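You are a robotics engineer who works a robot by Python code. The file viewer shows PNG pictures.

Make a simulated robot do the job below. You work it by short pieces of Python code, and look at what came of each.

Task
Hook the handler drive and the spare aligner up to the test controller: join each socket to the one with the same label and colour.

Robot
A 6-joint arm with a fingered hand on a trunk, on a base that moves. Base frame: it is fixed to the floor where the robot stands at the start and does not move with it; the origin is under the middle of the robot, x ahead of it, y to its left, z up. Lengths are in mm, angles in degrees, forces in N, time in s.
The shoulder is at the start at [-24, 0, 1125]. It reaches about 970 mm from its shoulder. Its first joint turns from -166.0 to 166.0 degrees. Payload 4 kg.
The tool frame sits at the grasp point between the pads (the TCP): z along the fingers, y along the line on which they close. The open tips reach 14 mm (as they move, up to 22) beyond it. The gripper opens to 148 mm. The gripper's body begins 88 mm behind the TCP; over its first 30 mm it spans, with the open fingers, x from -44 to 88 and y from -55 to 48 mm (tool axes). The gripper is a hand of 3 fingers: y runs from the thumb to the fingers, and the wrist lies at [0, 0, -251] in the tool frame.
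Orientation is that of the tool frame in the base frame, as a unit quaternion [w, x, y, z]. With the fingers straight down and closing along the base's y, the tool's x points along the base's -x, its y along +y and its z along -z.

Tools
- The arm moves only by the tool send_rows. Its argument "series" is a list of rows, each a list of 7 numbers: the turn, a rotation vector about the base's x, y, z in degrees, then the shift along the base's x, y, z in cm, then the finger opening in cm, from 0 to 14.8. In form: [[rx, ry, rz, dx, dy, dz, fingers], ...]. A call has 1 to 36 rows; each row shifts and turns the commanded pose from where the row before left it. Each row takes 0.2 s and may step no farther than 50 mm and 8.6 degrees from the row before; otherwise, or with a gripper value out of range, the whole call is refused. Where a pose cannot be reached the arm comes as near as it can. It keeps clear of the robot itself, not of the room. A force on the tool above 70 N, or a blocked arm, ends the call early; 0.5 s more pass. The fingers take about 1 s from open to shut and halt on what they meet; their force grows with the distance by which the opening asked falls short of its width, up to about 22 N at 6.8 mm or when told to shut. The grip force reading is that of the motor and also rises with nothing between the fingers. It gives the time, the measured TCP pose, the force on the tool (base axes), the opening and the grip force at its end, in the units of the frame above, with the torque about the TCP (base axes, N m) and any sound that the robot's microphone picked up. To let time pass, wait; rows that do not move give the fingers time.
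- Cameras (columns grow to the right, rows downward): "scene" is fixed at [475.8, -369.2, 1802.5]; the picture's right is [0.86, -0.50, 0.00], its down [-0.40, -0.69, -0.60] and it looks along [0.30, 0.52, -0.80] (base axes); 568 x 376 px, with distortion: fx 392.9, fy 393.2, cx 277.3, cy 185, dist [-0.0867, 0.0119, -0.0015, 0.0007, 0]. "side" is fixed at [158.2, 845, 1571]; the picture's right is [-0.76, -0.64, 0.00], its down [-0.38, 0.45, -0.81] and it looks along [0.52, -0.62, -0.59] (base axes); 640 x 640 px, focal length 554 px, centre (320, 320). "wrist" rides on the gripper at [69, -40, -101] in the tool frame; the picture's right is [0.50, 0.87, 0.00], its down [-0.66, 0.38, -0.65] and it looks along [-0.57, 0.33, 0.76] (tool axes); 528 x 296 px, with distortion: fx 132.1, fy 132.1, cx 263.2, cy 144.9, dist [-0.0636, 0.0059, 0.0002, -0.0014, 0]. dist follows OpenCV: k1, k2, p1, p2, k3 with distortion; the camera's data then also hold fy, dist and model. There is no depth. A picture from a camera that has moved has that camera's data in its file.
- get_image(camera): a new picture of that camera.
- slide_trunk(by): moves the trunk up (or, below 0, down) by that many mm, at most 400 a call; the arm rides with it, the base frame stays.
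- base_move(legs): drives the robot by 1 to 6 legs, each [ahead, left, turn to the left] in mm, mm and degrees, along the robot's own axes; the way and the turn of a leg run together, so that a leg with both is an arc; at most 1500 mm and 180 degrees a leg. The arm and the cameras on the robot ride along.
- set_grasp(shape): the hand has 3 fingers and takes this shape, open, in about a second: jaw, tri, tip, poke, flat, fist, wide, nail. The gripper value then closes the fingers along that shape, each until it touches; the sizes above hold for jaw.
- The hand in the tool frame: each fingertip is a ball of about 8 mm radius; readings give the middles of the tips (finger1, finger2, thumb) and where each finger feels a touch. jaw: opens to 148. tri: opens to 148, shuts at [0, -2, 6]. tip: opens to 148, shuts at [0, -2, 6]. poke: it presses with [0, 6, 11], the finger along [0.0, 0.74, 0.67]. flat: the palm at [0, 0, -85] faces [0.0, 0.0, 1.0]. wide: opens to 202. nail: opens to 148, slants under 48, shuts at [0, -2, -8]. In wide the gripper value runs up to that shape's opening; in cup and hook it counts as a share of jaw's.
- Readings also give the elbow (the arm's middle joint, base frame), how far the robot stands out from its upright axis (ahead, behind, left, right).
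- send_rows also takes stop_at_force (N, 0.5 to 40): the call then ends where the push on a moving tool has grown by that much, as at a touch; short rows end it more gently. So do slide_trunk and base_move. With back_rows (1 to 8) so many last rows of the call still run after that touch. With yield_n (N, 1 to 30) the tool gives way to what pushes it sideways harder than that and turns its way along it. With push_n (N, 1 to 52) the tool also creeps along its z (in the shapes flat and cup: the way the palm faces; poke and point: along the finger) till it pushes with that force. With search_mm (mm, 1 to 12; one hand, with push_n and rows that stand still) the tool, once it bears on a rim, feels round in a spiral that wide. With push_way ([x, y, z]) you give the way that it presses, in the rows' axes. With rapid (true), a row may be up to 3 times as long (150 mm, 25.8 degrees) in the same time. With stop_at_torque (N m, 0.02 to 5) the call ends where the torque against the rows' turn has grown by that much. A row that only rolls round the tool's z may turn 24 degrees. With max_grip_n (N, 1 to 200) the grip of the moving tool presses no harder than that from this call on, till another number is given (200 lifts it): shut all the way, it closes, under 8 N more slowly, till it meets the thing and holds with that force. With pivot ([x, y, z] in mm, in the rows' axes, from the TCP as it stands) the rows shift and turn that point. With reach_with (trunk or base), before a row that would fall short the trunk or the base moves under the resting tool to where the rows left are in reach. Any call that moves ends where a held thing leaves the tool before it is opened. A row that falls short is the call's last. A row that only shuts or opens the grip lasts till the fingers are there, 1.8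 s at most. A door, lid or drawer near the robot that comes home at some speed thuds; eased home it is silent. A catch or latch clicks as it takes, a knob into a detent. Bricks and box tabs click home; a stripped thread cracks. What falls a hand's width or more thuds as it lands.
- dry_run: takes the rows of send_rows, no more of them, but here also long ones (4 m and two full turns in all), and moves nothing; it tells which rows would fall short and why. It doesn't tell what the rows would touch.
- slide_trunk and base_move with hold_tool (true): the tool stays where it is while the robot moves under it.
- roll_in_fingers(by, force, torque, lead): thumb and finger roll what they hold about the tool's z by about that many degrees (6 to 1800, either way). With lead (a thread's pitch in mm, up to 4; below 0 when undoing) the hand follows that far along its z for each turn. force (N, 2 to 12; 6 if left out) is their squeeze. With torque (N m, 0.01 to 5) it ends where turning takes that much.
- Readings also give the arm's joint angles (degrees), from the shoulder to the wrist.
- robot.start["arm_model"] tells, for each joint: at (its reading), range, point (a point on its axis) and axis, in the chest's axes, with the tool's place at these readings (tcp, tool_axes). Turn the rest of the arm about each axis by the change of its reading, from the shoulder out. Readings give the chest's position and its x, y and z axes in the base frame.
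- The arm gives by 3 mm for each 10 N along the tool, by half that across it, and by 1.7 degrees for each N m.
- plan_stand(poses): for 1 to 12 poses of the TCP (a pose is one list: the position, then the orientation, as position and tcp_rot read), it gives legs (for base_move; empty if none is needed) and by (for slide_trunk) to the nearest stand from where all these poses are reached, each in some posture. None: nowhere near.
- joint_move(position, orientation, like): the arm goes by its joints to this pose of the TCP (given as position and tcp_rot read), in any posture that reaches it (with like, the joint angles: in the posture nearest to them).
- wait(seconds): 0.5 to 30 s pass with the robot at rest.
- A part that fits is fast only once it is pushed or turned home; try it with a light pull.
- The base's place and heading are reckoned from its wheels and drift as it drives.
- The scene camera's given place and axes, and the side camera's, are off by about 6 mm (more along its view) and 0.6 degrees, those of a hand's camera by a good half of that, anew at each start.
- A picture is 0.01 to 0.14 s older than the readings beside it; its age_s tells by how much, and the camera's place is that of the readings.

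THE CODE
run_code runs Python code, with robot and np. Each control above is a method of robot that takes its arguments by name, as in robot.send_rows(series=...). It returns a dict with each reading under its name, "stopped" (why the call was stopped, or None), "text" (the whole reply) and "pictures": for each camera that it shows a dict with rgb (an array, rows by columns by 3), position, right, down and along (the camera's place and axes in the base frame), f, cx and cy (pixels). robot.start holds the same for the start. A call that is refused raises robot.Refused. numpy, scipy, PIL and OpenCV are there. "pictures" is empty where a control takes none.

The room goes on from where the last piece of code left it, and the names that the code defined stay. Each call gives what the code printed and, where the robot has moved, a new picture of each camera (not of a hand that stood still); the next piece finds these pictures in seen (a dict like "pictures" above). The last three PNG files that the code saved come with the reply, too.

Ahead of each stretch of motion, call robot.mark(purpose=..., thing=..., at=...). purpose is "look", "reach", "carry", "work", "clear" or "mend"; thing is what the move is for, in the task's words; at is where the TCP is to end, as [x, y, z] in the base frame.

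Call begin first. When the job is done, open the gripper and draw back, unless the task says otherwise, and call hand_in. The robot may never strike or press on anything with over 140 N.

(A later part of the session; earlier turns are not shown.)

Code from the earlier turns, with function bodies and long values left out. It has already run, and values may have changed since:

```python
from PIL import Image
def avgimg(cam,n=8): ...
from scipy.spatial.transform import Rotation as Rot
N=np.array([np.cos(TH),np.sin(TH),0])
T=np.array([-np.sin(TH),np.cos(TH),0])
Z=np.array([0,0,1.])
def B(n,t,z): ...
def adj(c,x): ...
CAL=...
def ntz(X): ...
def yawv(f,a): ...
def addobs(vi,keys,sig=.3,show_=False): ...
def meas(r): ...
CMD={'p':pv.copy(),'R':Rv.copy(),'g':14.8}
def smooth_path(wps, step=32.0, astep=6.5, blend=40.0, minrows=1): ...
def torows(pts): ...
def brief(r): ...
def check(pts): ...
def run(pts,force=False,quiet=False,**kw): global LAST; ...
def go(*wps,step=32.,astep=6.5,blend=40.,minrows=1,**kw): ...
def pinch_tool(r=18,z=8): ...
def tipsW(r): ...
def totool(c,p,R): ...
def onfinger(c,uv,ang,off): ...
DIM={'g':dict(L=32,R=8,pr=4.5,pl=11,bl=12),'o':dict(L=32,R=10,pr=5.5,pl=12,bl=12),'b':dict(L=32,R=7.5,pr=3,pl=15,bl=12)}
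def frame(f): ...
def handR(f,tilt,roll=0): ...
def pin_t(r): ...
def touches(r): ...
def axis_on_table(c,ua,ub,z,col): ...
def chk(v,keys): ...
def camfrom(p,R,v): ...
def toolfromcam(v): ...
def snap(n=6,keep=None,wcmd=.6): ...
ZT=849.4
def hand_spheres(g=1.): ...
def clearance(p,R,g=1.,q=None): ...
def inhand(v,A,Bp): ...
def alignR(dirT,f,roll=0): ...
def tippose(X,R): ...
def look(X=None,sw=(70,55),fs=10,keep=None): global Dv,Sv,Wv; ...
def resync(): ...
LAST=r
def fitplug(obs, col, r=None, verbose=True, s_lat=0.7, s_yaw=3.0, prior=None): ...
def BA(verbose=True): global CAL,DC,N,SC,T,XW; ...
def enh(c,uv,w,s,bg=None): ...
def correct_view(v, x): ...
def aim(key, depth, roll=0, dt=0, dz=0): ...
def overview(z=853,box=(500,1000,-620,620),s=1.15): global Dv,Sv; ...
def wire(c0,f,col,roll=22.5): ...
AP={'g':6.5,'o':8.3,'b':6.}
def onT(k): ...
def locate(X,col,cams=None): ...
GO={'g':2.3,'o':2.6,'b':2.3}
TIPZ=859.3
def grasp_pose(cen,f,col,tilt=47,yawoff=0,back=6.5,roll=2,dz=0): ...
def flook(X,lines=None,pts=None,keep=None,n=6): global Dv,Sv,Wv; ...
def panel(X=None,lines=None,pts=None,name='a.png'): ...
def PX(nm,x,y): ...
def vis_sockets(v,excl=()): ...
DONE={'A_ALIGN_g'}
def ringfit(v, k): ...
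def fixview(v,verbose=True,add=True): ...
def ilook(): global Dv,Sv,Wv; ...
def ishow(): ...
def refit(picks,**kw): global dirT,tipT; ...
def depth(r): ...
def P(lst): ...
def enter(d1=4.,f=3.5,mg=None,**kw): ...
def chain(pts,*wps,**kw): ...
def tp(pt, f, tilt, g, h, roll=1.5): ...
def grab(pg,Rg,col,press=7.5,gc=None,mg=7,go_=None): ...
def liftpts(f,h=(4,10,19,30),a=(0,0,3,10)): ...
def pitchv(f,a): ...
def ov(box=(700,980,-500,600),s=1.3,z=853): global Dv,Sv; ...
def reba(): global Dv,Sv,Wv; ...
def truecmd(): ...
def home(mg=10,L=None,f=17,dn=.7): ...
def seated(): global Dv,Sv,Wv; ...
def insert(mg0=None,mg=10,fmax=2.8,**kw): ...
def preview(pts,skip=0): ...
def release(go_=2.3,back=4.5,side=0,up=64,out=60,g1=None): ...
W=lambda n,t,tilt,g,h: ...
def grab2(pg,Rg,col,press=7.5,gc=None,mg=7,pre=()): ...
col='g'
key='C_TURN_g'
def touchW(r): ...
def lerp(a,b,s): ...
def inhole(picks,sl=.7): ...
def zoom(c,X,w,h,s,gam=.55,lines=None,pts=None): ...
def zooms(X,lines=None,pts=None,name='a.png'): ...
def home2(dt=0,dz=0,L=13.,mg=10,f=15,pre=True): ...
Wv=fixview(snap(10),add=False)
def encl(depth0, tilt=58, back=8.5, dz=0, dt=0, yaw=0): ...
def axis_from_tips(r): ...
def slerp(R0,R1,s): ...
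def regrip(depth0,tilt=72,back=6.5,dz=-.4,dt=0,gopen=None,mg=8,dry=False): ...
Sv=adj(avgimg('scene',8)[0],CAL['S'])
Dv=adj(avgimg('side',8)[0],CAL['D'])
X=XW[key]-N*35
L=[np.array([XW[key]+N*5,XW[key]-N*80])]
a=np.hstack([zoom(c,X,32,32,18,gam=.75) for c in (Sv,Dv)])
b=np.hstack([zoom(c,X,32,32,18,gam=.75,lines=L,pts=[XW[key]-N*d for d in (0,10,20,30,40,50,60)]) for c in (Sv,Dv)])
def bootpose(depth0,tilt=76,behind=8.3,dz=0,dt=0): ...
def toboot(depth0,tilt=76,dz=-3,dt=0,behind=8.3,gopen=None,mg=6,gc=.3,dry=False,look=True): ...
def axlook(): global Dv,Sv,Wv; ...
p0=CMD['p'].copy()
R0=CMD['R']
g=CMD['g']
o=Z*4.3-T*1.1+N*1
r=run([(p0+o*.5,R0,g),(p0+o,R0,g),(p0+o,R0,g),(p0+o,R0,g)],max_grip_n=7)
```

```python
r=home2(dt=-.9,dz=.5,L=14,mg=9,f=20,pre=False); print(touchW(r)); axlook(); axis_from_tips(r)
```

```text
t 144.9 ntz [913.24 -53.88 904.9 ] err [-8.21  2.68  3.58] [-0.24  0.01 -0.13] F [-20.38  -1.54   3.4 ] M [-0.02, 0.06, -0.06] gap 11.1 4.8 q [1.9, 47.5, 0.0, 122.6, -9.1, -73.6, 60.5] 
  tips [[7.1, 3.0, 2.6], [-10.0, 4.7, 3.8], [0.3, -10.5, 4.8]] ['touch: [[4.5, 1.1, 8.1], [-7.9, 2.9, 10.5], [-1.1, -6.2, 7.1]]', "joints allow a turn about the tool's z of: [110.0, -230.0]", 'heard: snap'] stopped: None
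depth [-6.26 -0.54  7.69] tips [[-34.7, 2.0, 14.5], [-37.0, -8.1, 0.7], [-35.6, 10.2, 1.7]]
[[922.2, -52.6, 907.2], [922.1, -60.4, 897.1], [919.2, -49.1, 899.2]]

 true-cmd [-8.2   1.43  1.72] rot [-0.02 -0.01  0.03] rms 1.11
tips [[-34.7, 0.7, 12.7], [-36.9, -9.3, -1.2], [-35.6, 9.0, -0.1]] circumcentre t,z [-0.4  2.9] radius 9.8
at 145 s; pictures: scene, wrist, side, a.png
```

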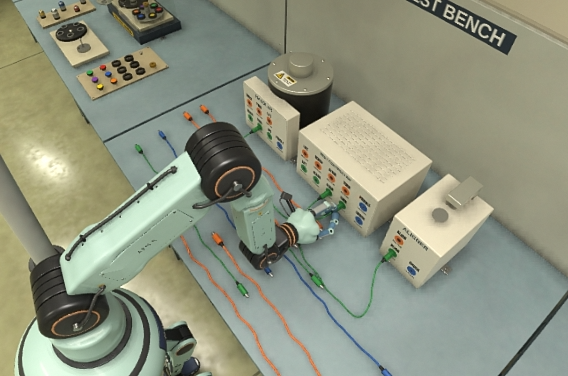

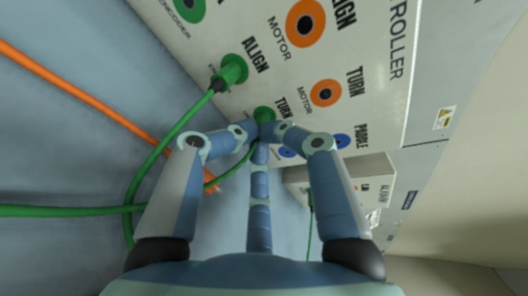

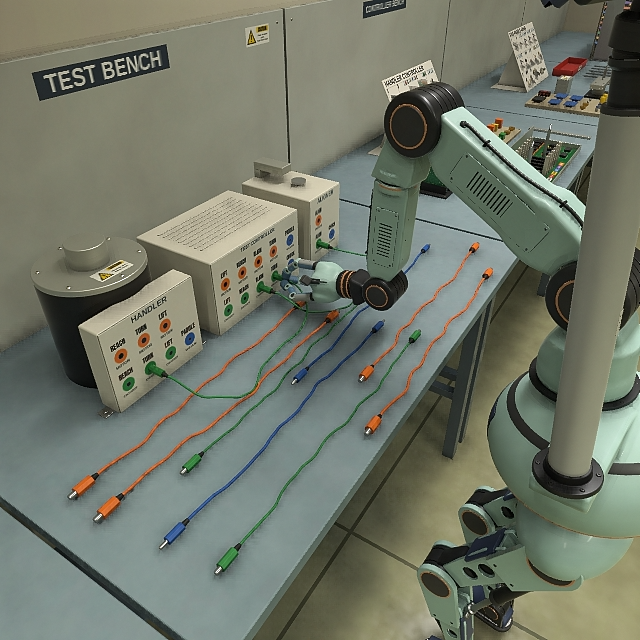

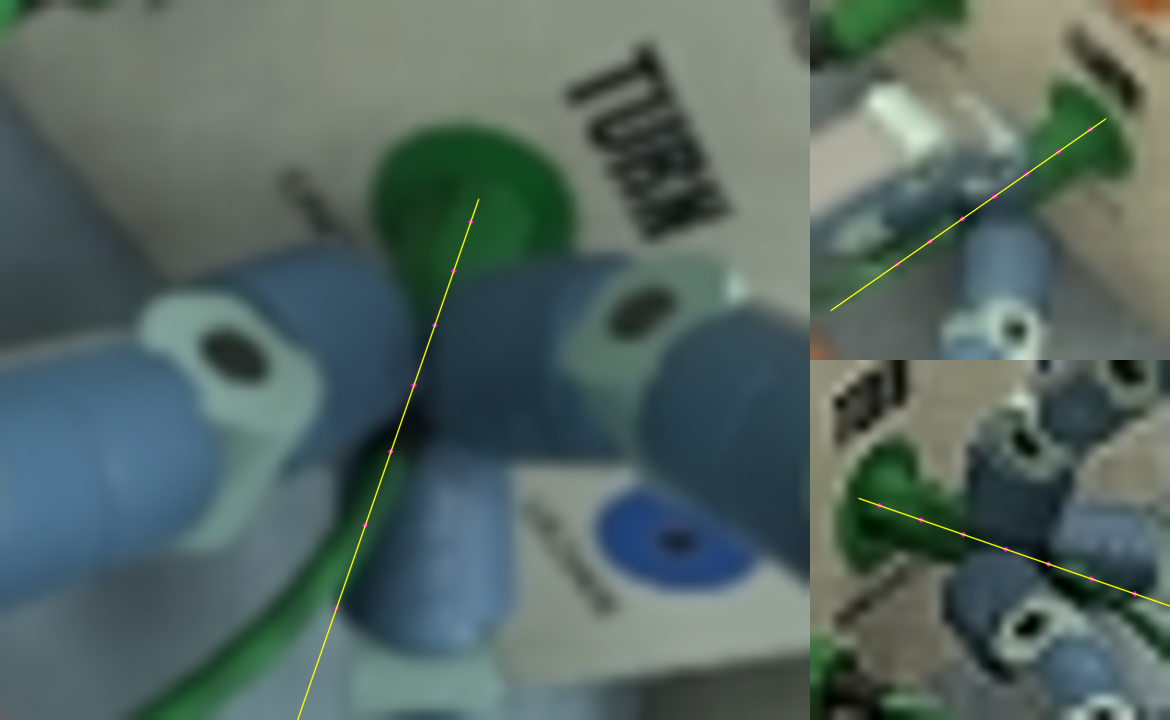

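```python
DONE.add(key); overview()
```

```text
at 145 s; pictures: c.png
```

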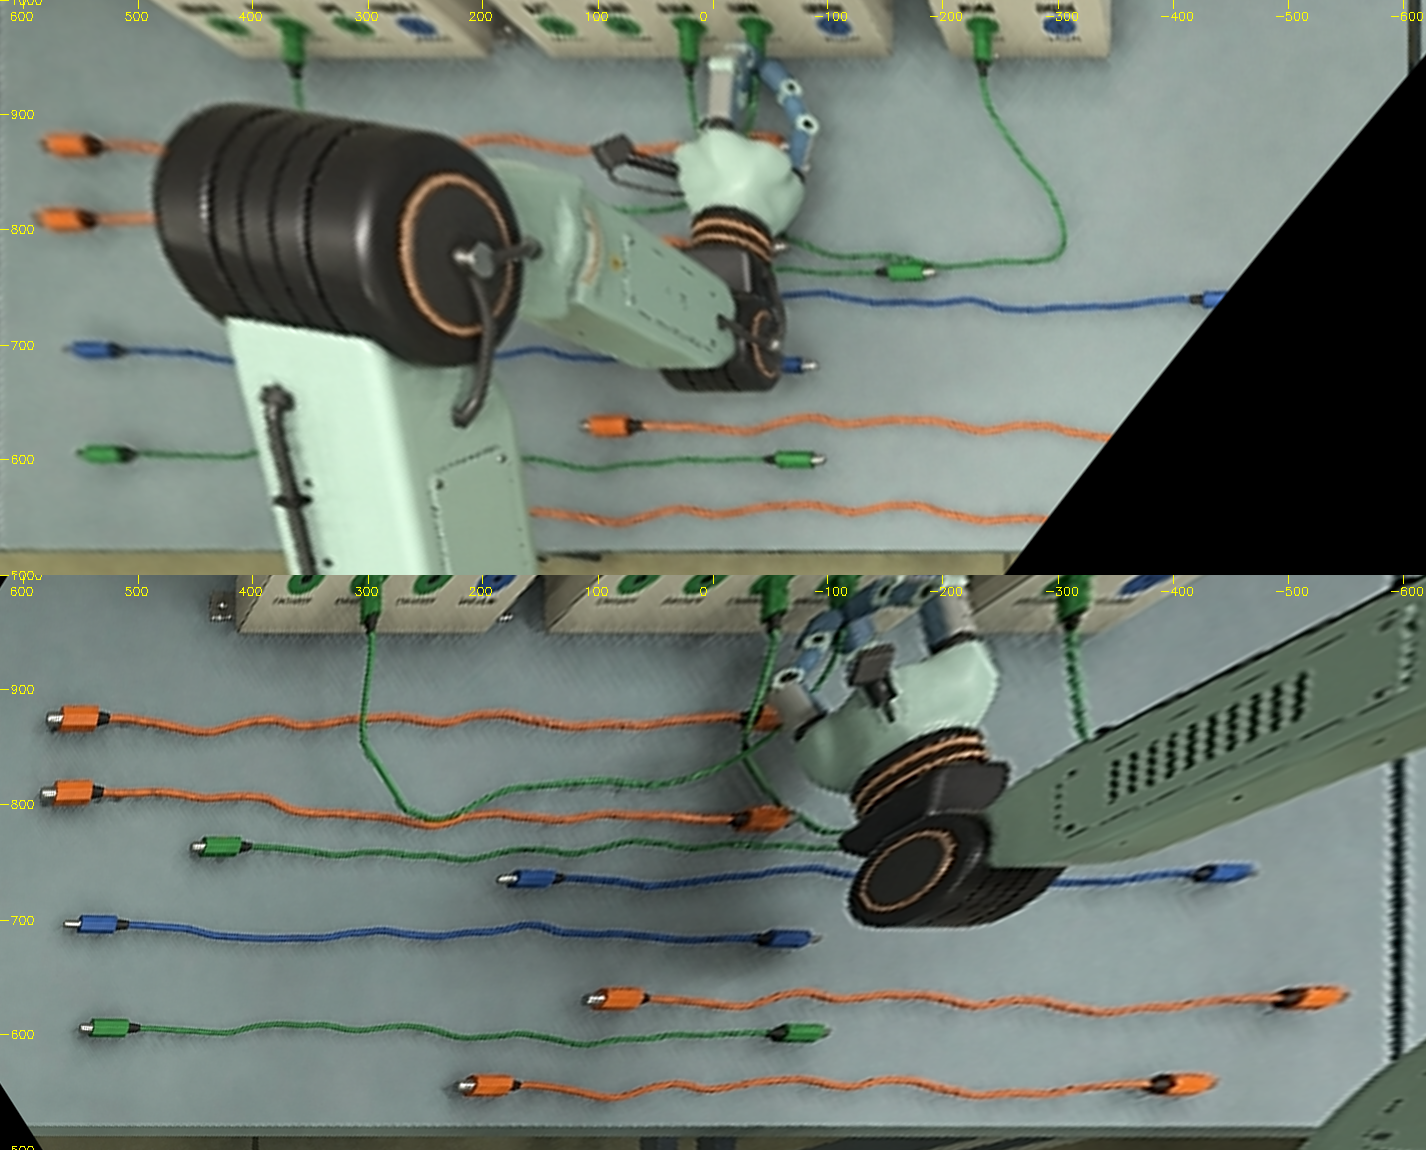

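```python
def release2(go_=2.3,side=0):
    p0=Wv['p'].copy(); R0=CMD['R'].copy(); g=CMD['g']
    robot.mark(purpose='clear',thing='plug in '+key,at=list(map(float,p0-N*25+Z*45)))
    return [(p0-N*.5,R0,g),(p0-N*3,R0,1.8),(p0-N*6+Z*5,R0,go_),(p0-N*12+Z*22,R0,go_),(p0-N*25+Z*45+T*side,R0,go_)]
def goto(pts,n0,thing,purpose='reach',at=None):
    # first n0 rows still belong to the mark set before; one call keeps the motion flowing
    robot.mark(purpose=purpose,thing=thing,at=list(map(float,pts[-1][0] if at is None else at)))
    return run(pts)
col='g'
cen=locate(B(760,428,856),'g',cams=(Dv,)); print(ntz(cen))
ov((700,860,340,500),s=4)
```

```text
[762.17 428.73 856.7 ] 
[762.17 428.73 855.9 ]
at 145 s; pictures: c.png
```

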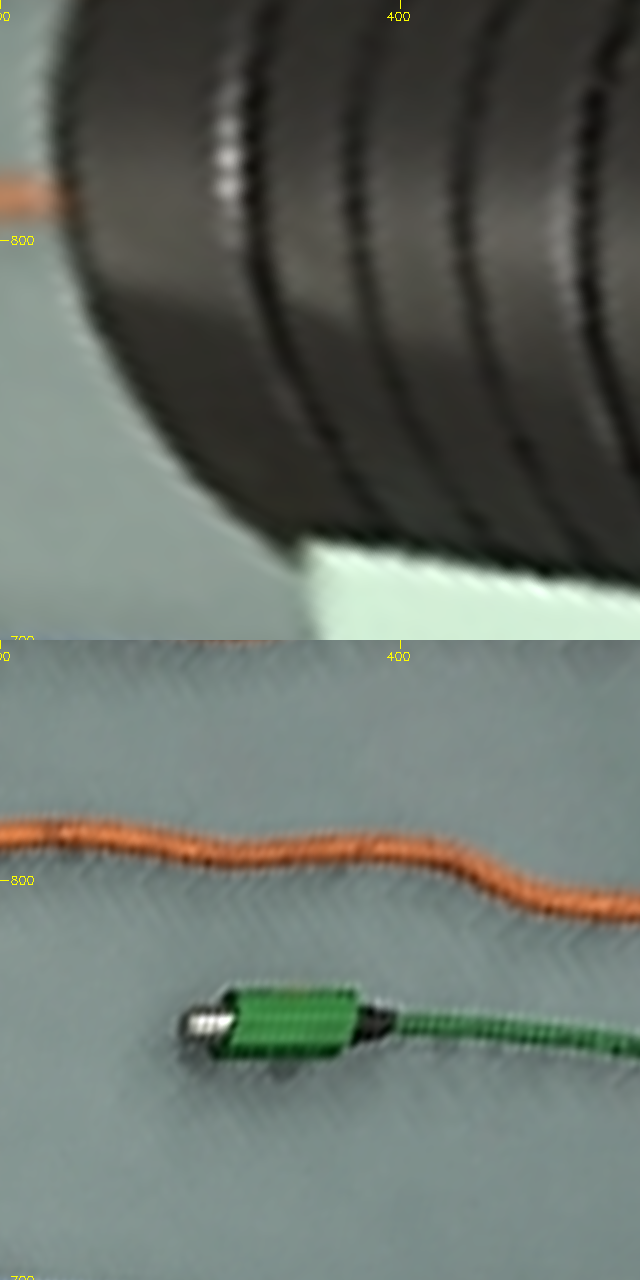

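```python
cen=B(761.3,428.5,ZT+AP['g']); fp=yawv(T,-1)
pg,Rg=grasp_pose(cen,fp,'g',tilt=50,back=6,roll=1.0)
pts=release2(2.3); n0=len(pts)
pts=chain(pts,(B(820,60,990),handR(yawv(N,15),62,0),2.3),(B(770,320,960),handR(yawv(N,72),50,1),2.3),(pg+Z*40-fp*12,Rg,2.3),(pg+Z*16,Rg,2.3),step=40,astep=7.5)
preview(pts)
run(pts[:n0+1],quiet=True)
r=goto(pts[n0+1:],0,'green REACH lead, handler end',at=pg); print(ntz(tipsW(r)))
flook(cen,lines=wire(cen,fp,'g'),pts=[np.r_[x[:2],TIPZ] for x in tipsW(r)[1:]])
```

```text
rows 23 ok True dq 10 qmin [-32.  20.  99. -96. -74.  61.] qmax [  3.  48. 141.  -9. -37. 102.] box (19.5, 'C', 5) end ((124.9, 'H', 4), (15.9, 9)) table (15.9, 9)
t 150.5 ntz [760.35 425.77 886.6 ] err [-1.02  3.14 -0.02] [-0.03  0.19  0.08] F [-0.04 -0.3  -0.8 ] M [-0.01, 0.0, 0.02] gap 23.8 0.0 q [-32.8, 44.5, 0.0, 99.7, -94.8, -40.3, 101.7] 
  tips [[17.4, 10.3, 6.5], [-17.0, 8.9, 6.2], [0.0, -19.1, 4.5]] ["joints allow a turn about the tool's z of: [70.0, -270.0]"] stopped: None
[[761.09 443.74 897.9 ]
 [776.27 423.66 874.41]
 [743.56 423.35 876.74]]
at 150 s; pictures: scene, wrist, side, a.png
```

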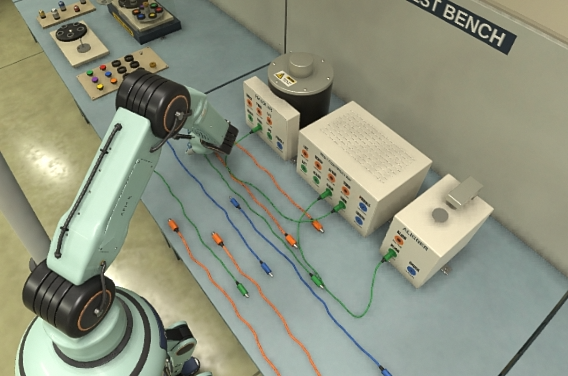

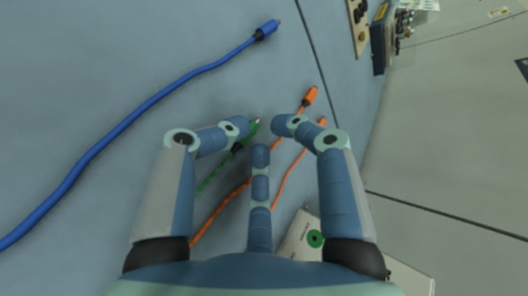

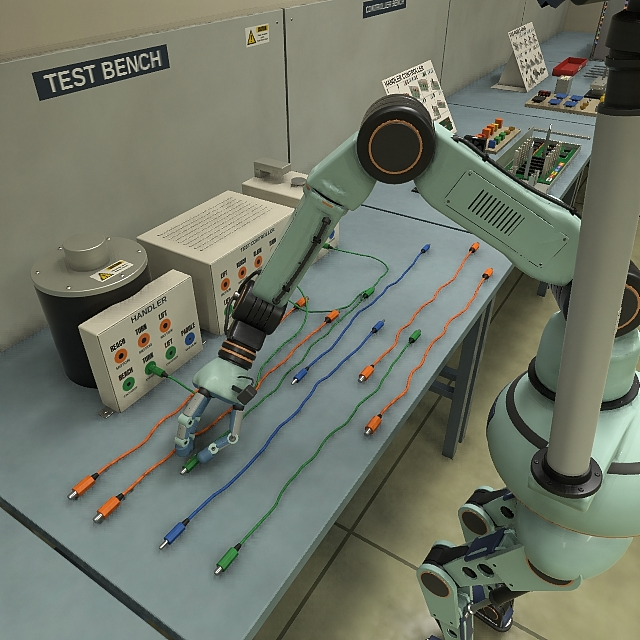

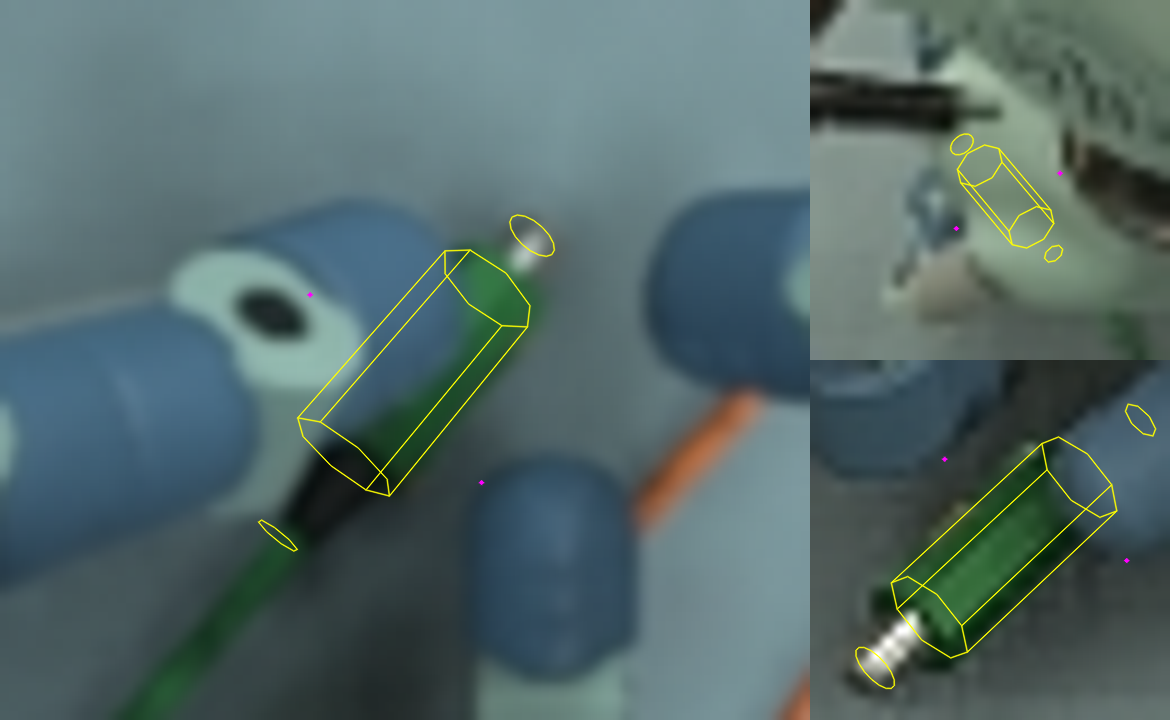

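```python
pg=pg+N*1.4-T*.5
r=grab(pg,Rg,col); print(touchW(r))
flook(cen,lines=wire(cen,fp,'g'))
```

```text
t 152.4 ntz [763.39 425.16 867.8 ] err [0.63 3.04 4.68] [-0.11  0.3  -0.03] F [-2.97 -1.12  5.8 ] M [0.01, 0.11, 0.0] gap 17.3 6.5 q [-32.4, 47.3, 0.0, 98.5, -93.2, -40.4, 99.3] 
  tips [[6.5, 3.3, 1.7], [-11.1, 8.8, 5.2], [0.2, -14.3, 5.7]] ['touch: [[2.5, 4.1, 10.0], [-9.2, 3.4, 4.9], [-3.0, -11.7, 9.0]]', "joints allow a turn about the tool's z of: [70.0, -270.0]"] stopped: None
tips [763.21 431.16 872.28 776.4  425.55 860.16 750.71 425.26 859.08] pinch dist 25.7
[[765.8, 435.5, 864.5], [770.7, 424.7, 859.7], [754.5, 426.8, 855.7]]
at 152 s; pictures: scene, wrist, side, a.png
```

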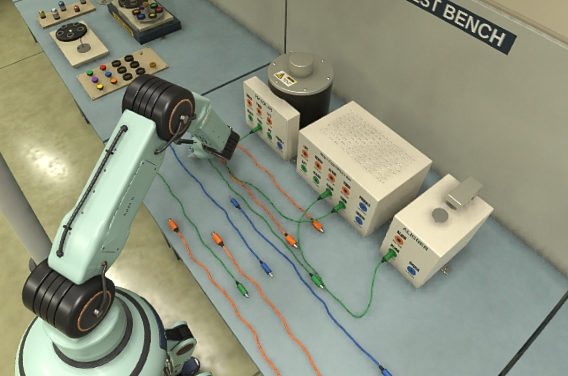

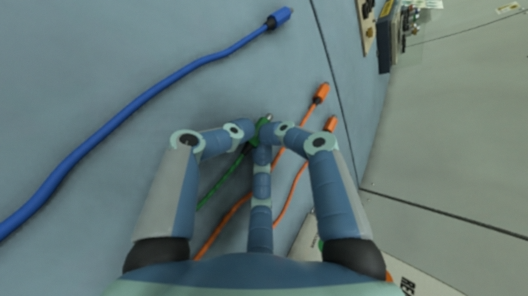

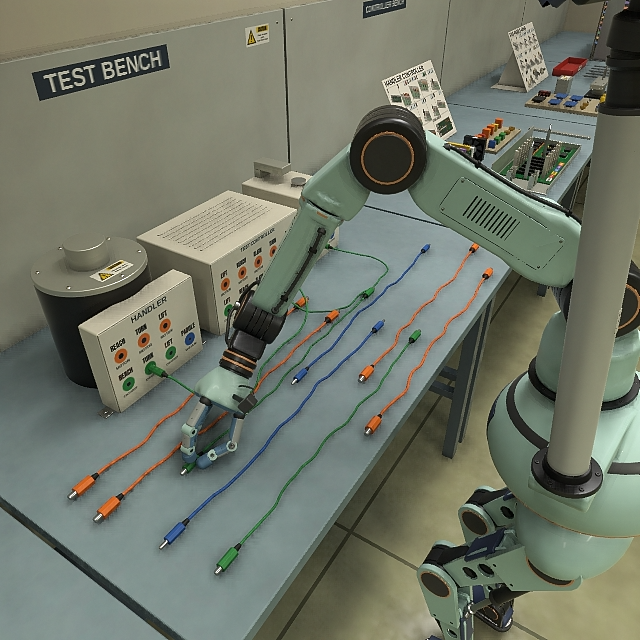

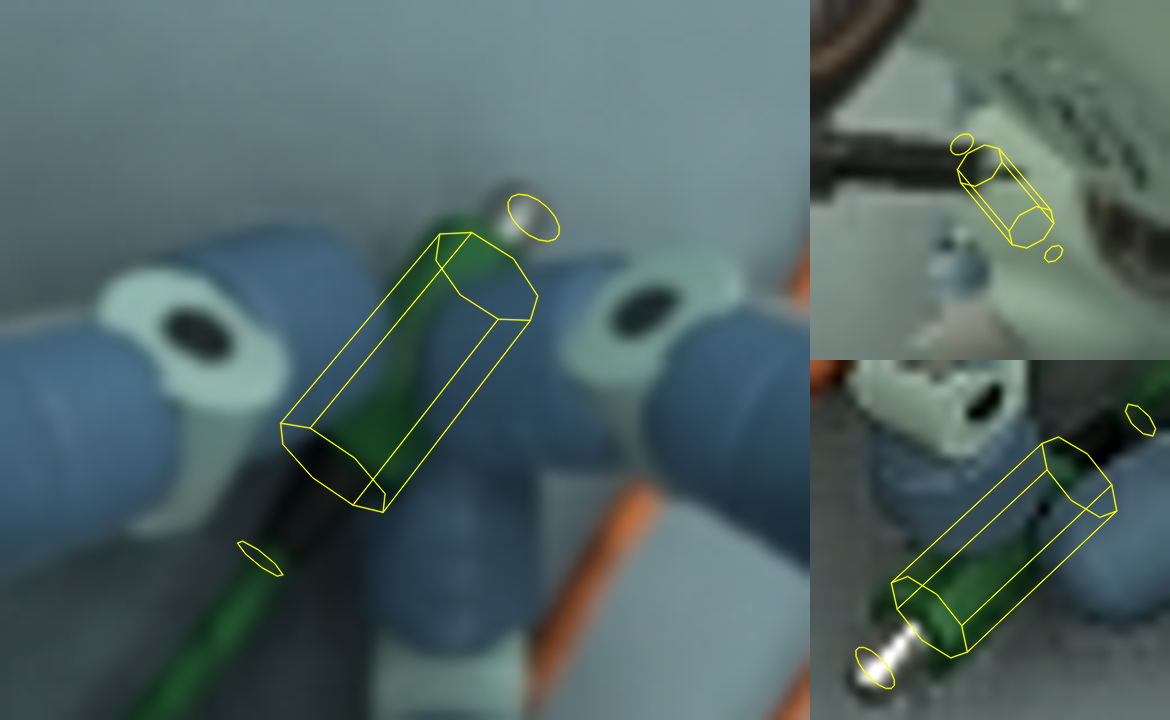

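```python
key='H_REACH_g'
ft=np.array(r['fingertips'])
dirT=Rg.T@fp; tipT=(ft[1]+ft[2])/2+Rg.T@(fp*30.5-Z*3.3)
Rt=alignR(dirT,N); pt=tippose(XW[key]-N*14,Rt); g=CMD['g']
HR=lambda yaw,pitch=0,tilt=50: handR(pitchv(yawv(N,yaw),pitch),tilt,1)
pts=liftpts(fp,h=(4,10,19),a=(0,0,5))
pts=chain(pts,(B(757,500,950),HR(90,10),g),(B(752,535,1085),HR(85,22),g),(B(765,470,1040),HR(50,16),g),(B(815,405,965),HR(14,6),g),(pt-N*30+Z*8,Rt,g),(pt,Rt,g),step=36,astep=7.5)
preview(pts)
r=goto(pts,0,'green REACH lead to the handler','carry'); ilook()
```

```text
rows 27 ok True dq 14 qmin [-54.  27.  90. -94. -48.   7.] qmax [-32.  48. 119.  80. -35. 102.] box (20.9, 'H', 5) end ((20.9, 'H', 5), (40.7, 9)) table (-1.0, 9)
t 158.3 ntz [907.97 385.02 910.  ] err [0.42 2.47 1.37] [0.08 0.   0.19] F [ 0.8  -0.81 -0.1 ] M [0.0, -0.01, -0.04] gap 15.3 6.8 q [-48.8, 48.0, 0.0, 89.1, 80.3, -34.8, 6.3] 
  tips [[4.5, 2.9, 0.7], [-12.5, 6.8, 6.3], [0.2, -14.4, 4.9]] ['touch: [-, [-9.9, 1.3, 5.3], [-3.4, -9.7, 5.3]]', "joints allow a turn about the tool's z of: [160.0, -180.0]"] stopped: None
H_REACH_o [-0.4  -0.11] 13.5 48; H_TURN_o [-0.48 -0.44] 13.9 30; H_LIFT_o [-0.96 -1.19] 14.8 27; H_REACH_g [-1.04 -0.24] 13.8 30; 
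 true-cmd [-0.14  1.45  0.45] rot [ 0.01  0.06 -0.04] rms 1.26
tip-socket [-14.13   1.63   0.48] dir [1.   0.01 0.  ]
at 158 s; pictures: scene, wrist, side, a.png, b.png
```

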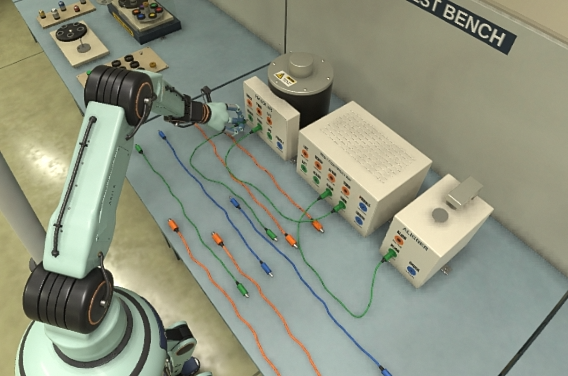

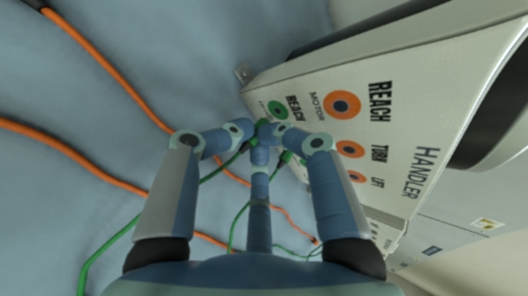

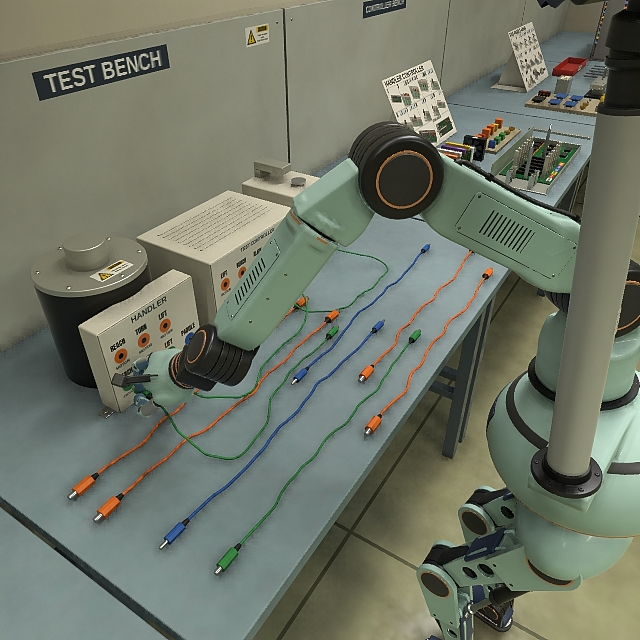

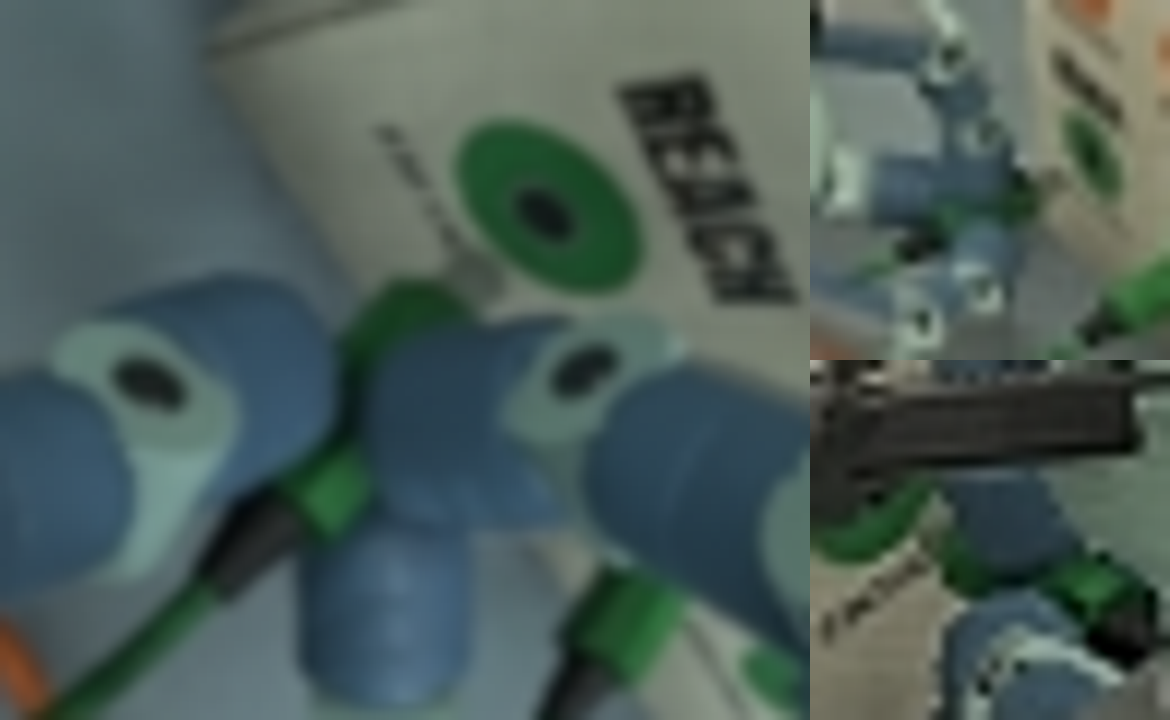

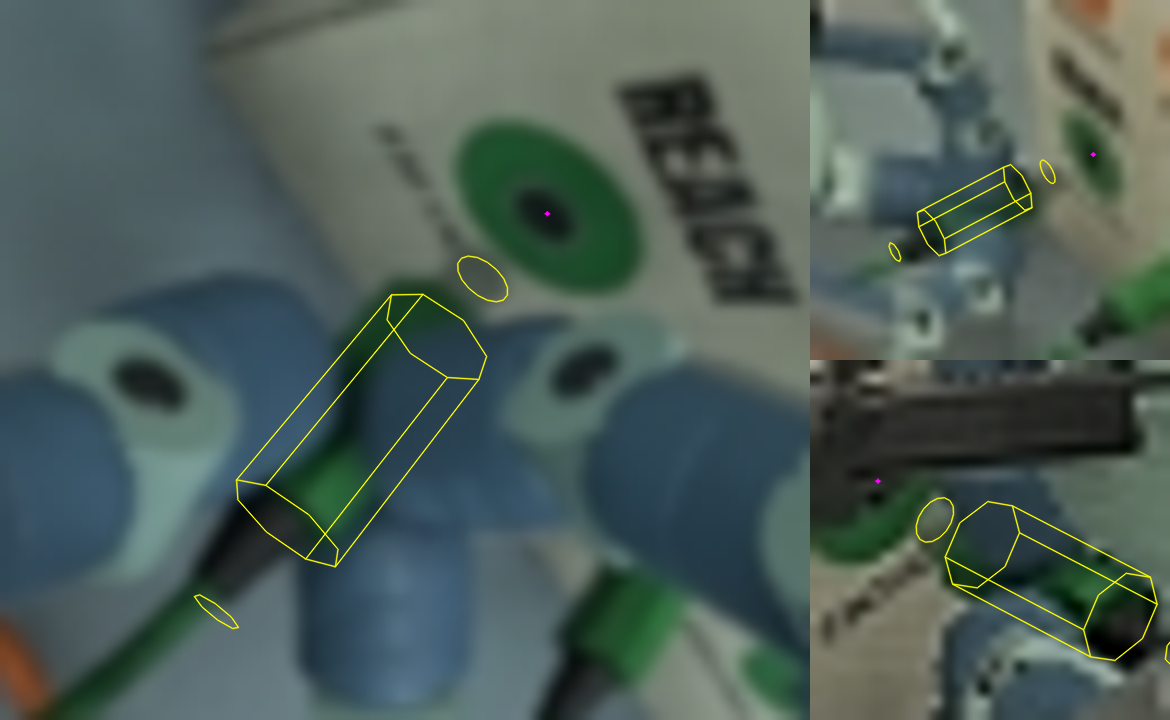

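```python
picks=P([('W',50.5,213,589,.3),('W',38.5,286,510,.4),('W',10,428,325,.5),('W',0,479,275,.4),('D',0,930,532,.6),('D',38.5,1112,620,.7),('S',0,1055,183,.5),('S',50.5,900,253,.6)])
refit(picks); ishow()
```

```text
tip [ 8.16  5.93 33.96] tilt 51.5 yaw 1.8 pinch behind tip 33.0 lat -0.2 up 4.1 res [ 0.4  0.5 -0.6 -1.2  0.6  0.9 -0.7 -0.3  0.5 -0.8 -0.1  0.3 -0.1 -1.  -0.2 -0.3 -0.3  1.   0.2] 
 world tip [939.9  383.13 894.97] dir [ 1.   -0.03 -0.03]
tip-socket [-12.42   0.99  -2.19]
tip-socket [-12.42   0.99  -2.19] dir [ 1.   -0.03 -0.03]
at 158 s; pictures: a.png, b.png
```

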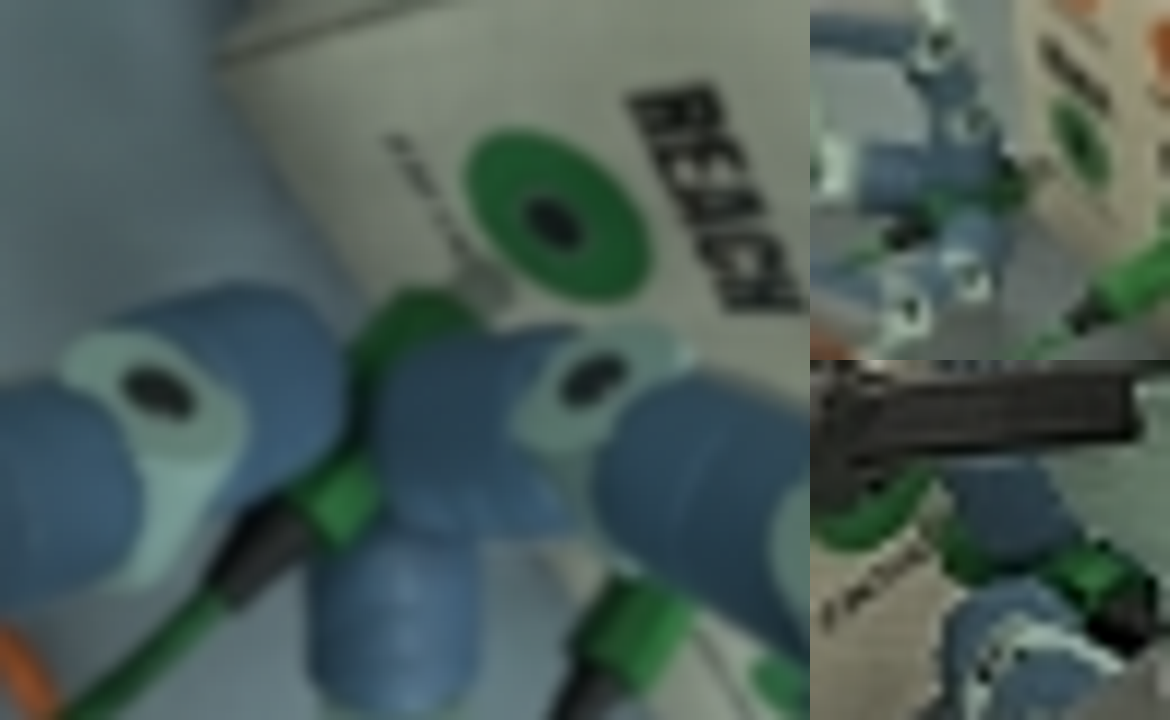

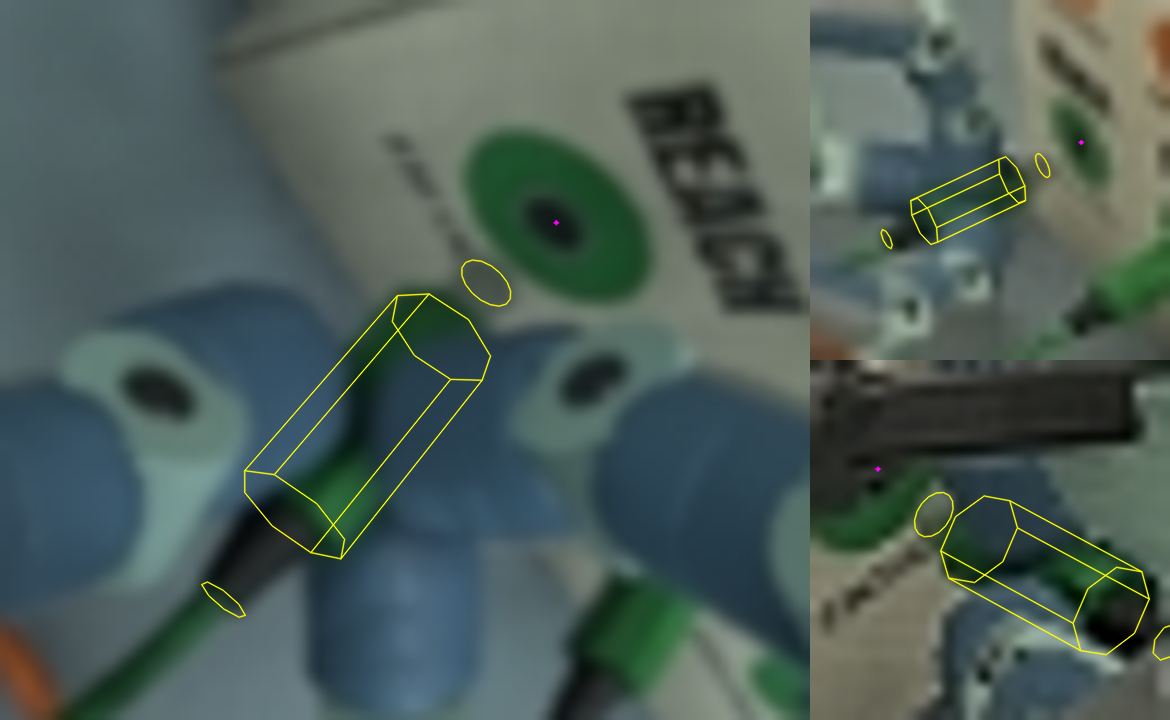

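```python
def enter2(d1=7.,f=6.5,**kw):
    g=CMD['g']; d0=(Wv['p']+Wv['R']@tipT-XW[key])@N
    ds=[d for d in (-9,-5,-2,0.2,2.2,4,5.6) if d>d0+2 and d<d1-.5]+[d1,d1]
    robot.mark(purpose='work',thing='plug into '+key,at=list(map(float,aim(key,DIM[col]['pl'])[0])))
    r=run([aim(key,d,**kw)+(g,) for d in ds],stop_at_force=f,quiet=True)
    if r['stopped']:
        p,R=meas(r); CMD['p']=CMD['p']+N*((p-CMD['p'])@N)
    print('entered?',depth(r),'F',ntz(r['contact_force']),'grip',r['grasp_force'],r['finger_gap'],r['fingertips'],[l for l in r['text'].split('\n') if 'heard' in l]); axlook(); print('hand says',ntz(Wv['p']+Wv['R']@tipT-XW[key])); return r
truecmd(); r=enter2()
```

```text
t 160.7 ntz [924.08 383.99 912.4 ] err [-2.4   1.82  1.96] [ 0.01  0.17 -0.16] F [-1.61 -0.7  -0.4 ] M [0.01, 0.06, -0.01] gap 15.3 6.9 q [-47.5, 48.8, 0.0, 87.7, 77.2, -33.7, 6.9] 
  tips [[4.5, 2.9, 0.7], [-12.5, 6.7, 7.0], [0.2, -14.4, 4.9]] ['touch: [-, [-9.7, 1.7, 6.9], [-2.6, -10.3, 5.3]]', "joints allow a turn about the tool's z of: [160.0, -180.0]", "stopped in row 9: the force on the tool changed by as much as was asked; the commanded pose now lies on the row's line, as far along as the tool got"] stopped: stopped in row 9: the force on the tool changed by as much as was asked; the commanded pose now lies on the row's line, as far along as the tool got
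entered? [4.56 1.73 1.86] F [-1.61 -0.7  -0.4 ] grip 6.9 15.3 [[4.5, 2.9, 0.7], [-12.5, 6.7, 7.0], [0.2, -14.4, 4.9]] []

 true-cmd [-0.54  0.27 -0.05] rot [-0.01 -0.02  0.  ] rms 0.16
hand says [ 4.03  0.29 -0.13]
at 161 s; pictures: scene, wrist, side, a.png
```

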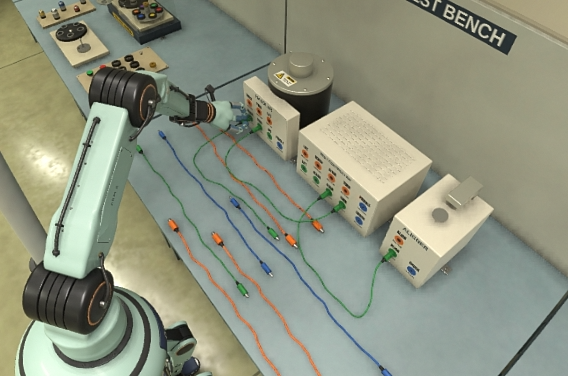

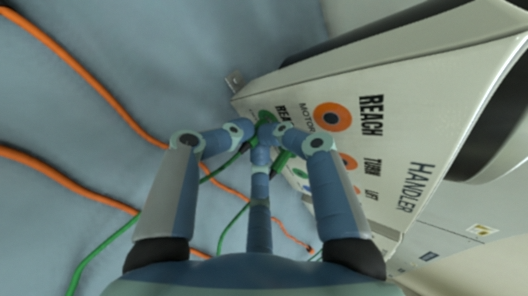

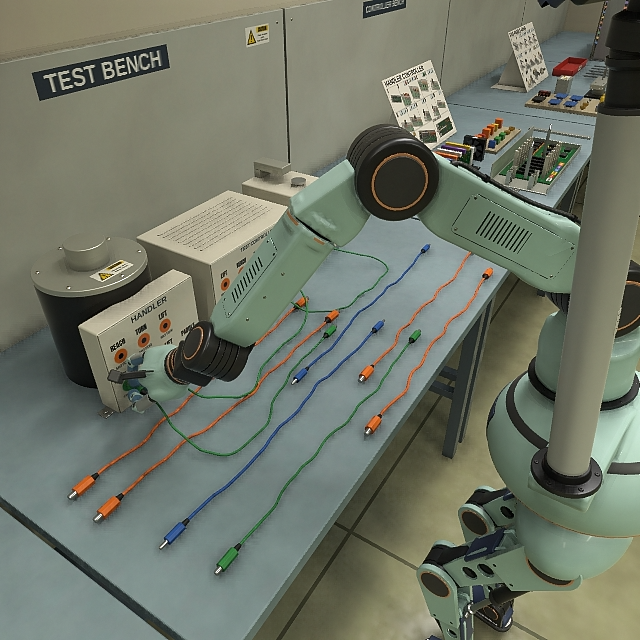

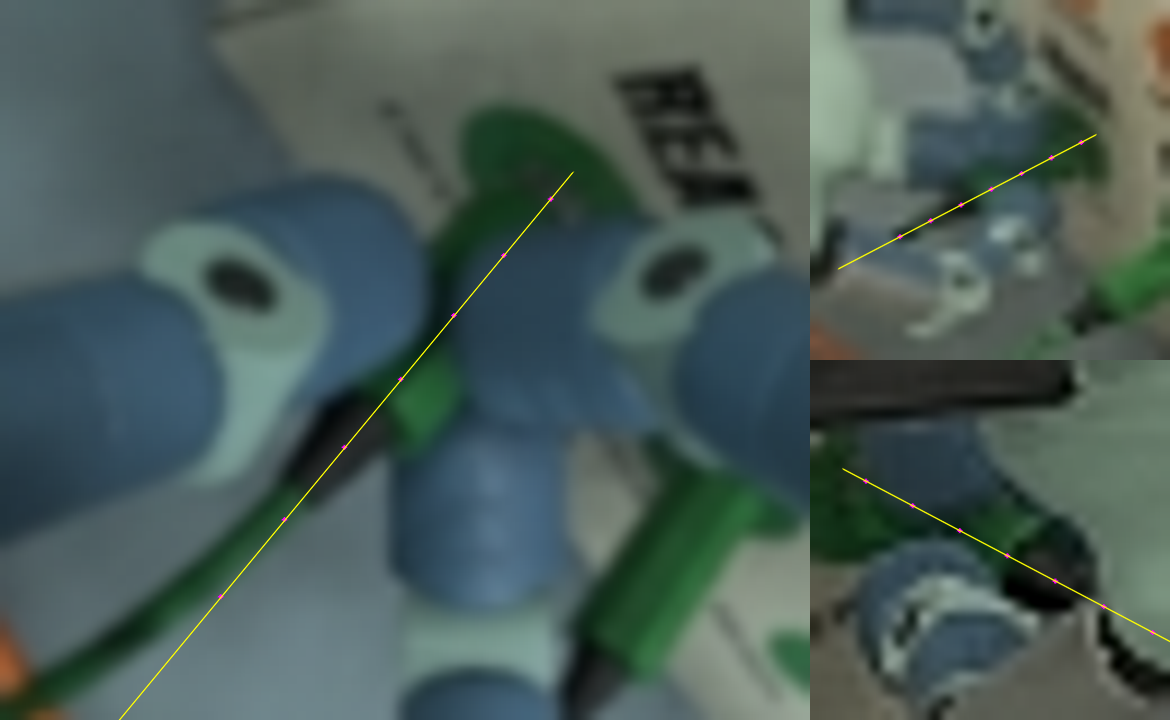

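```python
r=toboot(4.0,dz=-1.0,dt=-.3,mg=6)
```

```text
shift [-17.4   -0.6  -12.07]
True 12.151942276810118 [-51.  58.  93.  50. -64.  38.] ((25.3, 'H', 5), (23.0, 11))
t 163.5 ntz [906.74 384.07 900.7 ] err [0.6  2.23 2.38] [-0.22  0.25  0.14] F [-1.04 -0.97  0.6 ] M [-0.03, 0.03, -0.03] gap 14.4 5.4 q [-51.3, 58.2, 0.0, 93.0, 50.5, -63.5, 36.9] 
  tips [[8.3, 4.0, 2.2], [-8.8, 5.3, 3.1], [-0.4, -11.7, 4.2]] ['mean force: [-0.56, -0.27, 0.74]', 'touch: [[4.3, 1.9, 7.1], [-5.3, 0.7, 4.9], [-2.3, -6.0, 3.4]]', "joints allow a turn about the tool's z of: [130.0, -210.0]"] stopped: None
[[914.8, 384.6, 903.5], [910.4, 380.8, 895.4], [908.8, 388.1, 895.0]]

 true-cmd [0.   0.4  0.28] rot [-0.03  0.03 -0.04] rms 1.04
tips [[-41.8, 0.8, 9.8], [-44.4, -8.9, -4.1], [-43.6, 10.0, -5.6]] circumcentre t,z [ 0.9 -0.6] radius 10.4
at 164 s; pictures: scene, wrist, side, a.png
```

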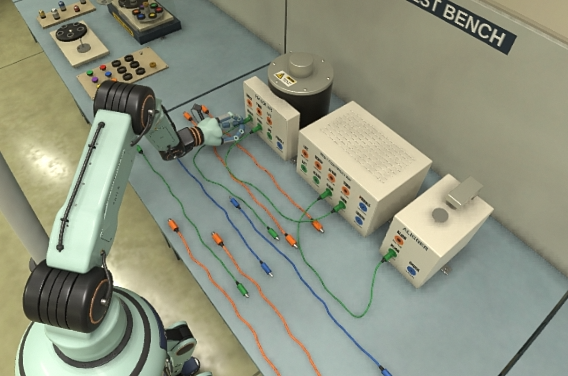

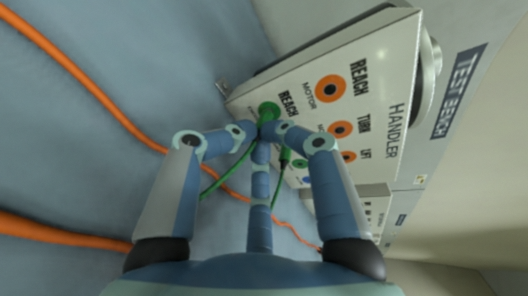

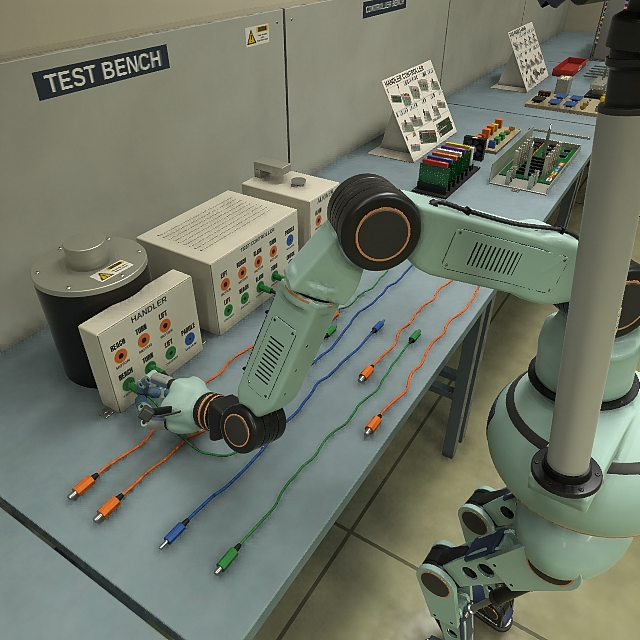

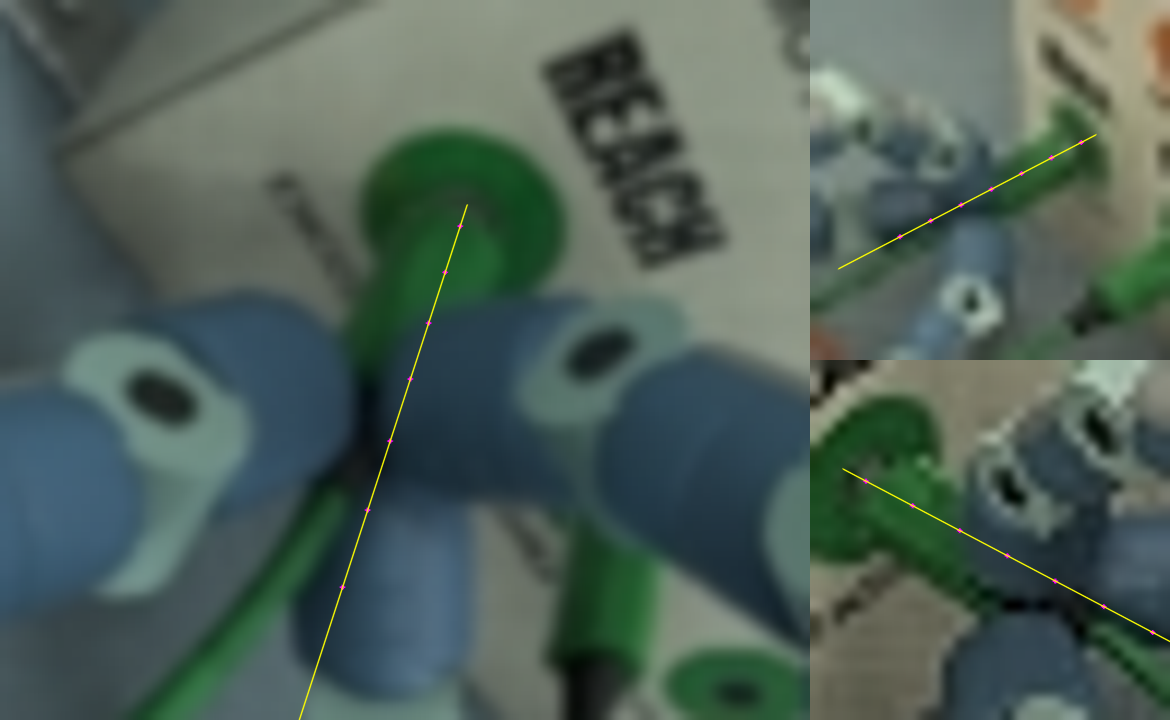

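```python
def push(zt=-1.2,L=14.,f=21,mg=8,dt=None,dz=None):
    X=ntz(Wv['p']+np.array(LAST['fingertips'])@Wv['R'].T-XW[key]); m=(X[1]+X[2])/2
    dt=-m[1] if dt is None else dt; dz=zt-m[2] if dz is None else dz; print('correct',round(dt,1),round(dz,1))
    r=home2(dt=dt,dz=dz,L=L,mg=mg,f=f); axlook(); axis_from_tips(r)
    if 'snap' in r['text']: DONE.add(key); print('SNAP',len(DONE))
    return r
r=push()
```

```text
correct -0.6 3.7
t 165.7 ntz [913.36 383.8  904.4 ] err [-6.78  2.51  2.42] [-0.32  0.35  0.21] F [-17.16  -0.85   3.3 ] M [0.02, 0.01, -0.04] gap 13.3 8.2 q [-50.6, 58.1, 0.0, 92.0, 50.3, -62.4, 36.1] 
  tips [[6.0, 3.1, 2.0], [-8.8, 5.3, 3.1], [0.0, -12.1, 3.9]] ['touch: [[4.0, 0.2, 10.3], [-6.1, 2.9, 8.5], [-2.3, -6.4, 5.2]]', "joints allow a turn about the tool's z of: [130.0, -200.0]", 'heard: snap'] stopped: None
depth [-3.57  0.74  8.52] tips [[-35.3, 2.0, 13.3], [-37.2, -7.4, 1.7], [-36.7, 12.1, 0.4]]

 true-cmd [-4.03 -1.33  0.35] rot [-0.04  0.01  0.02] rms 0.24
tips [[-32.6, -1.9, 11.2], [-34.4, -11.2, -0.4], [-33.9, 8.3, -1.7]] circumcentre t,z [-1.3  1.2] radius 10.0
SNAP 5
at 166 s; pictures: scene, wrist, side, a.png
```

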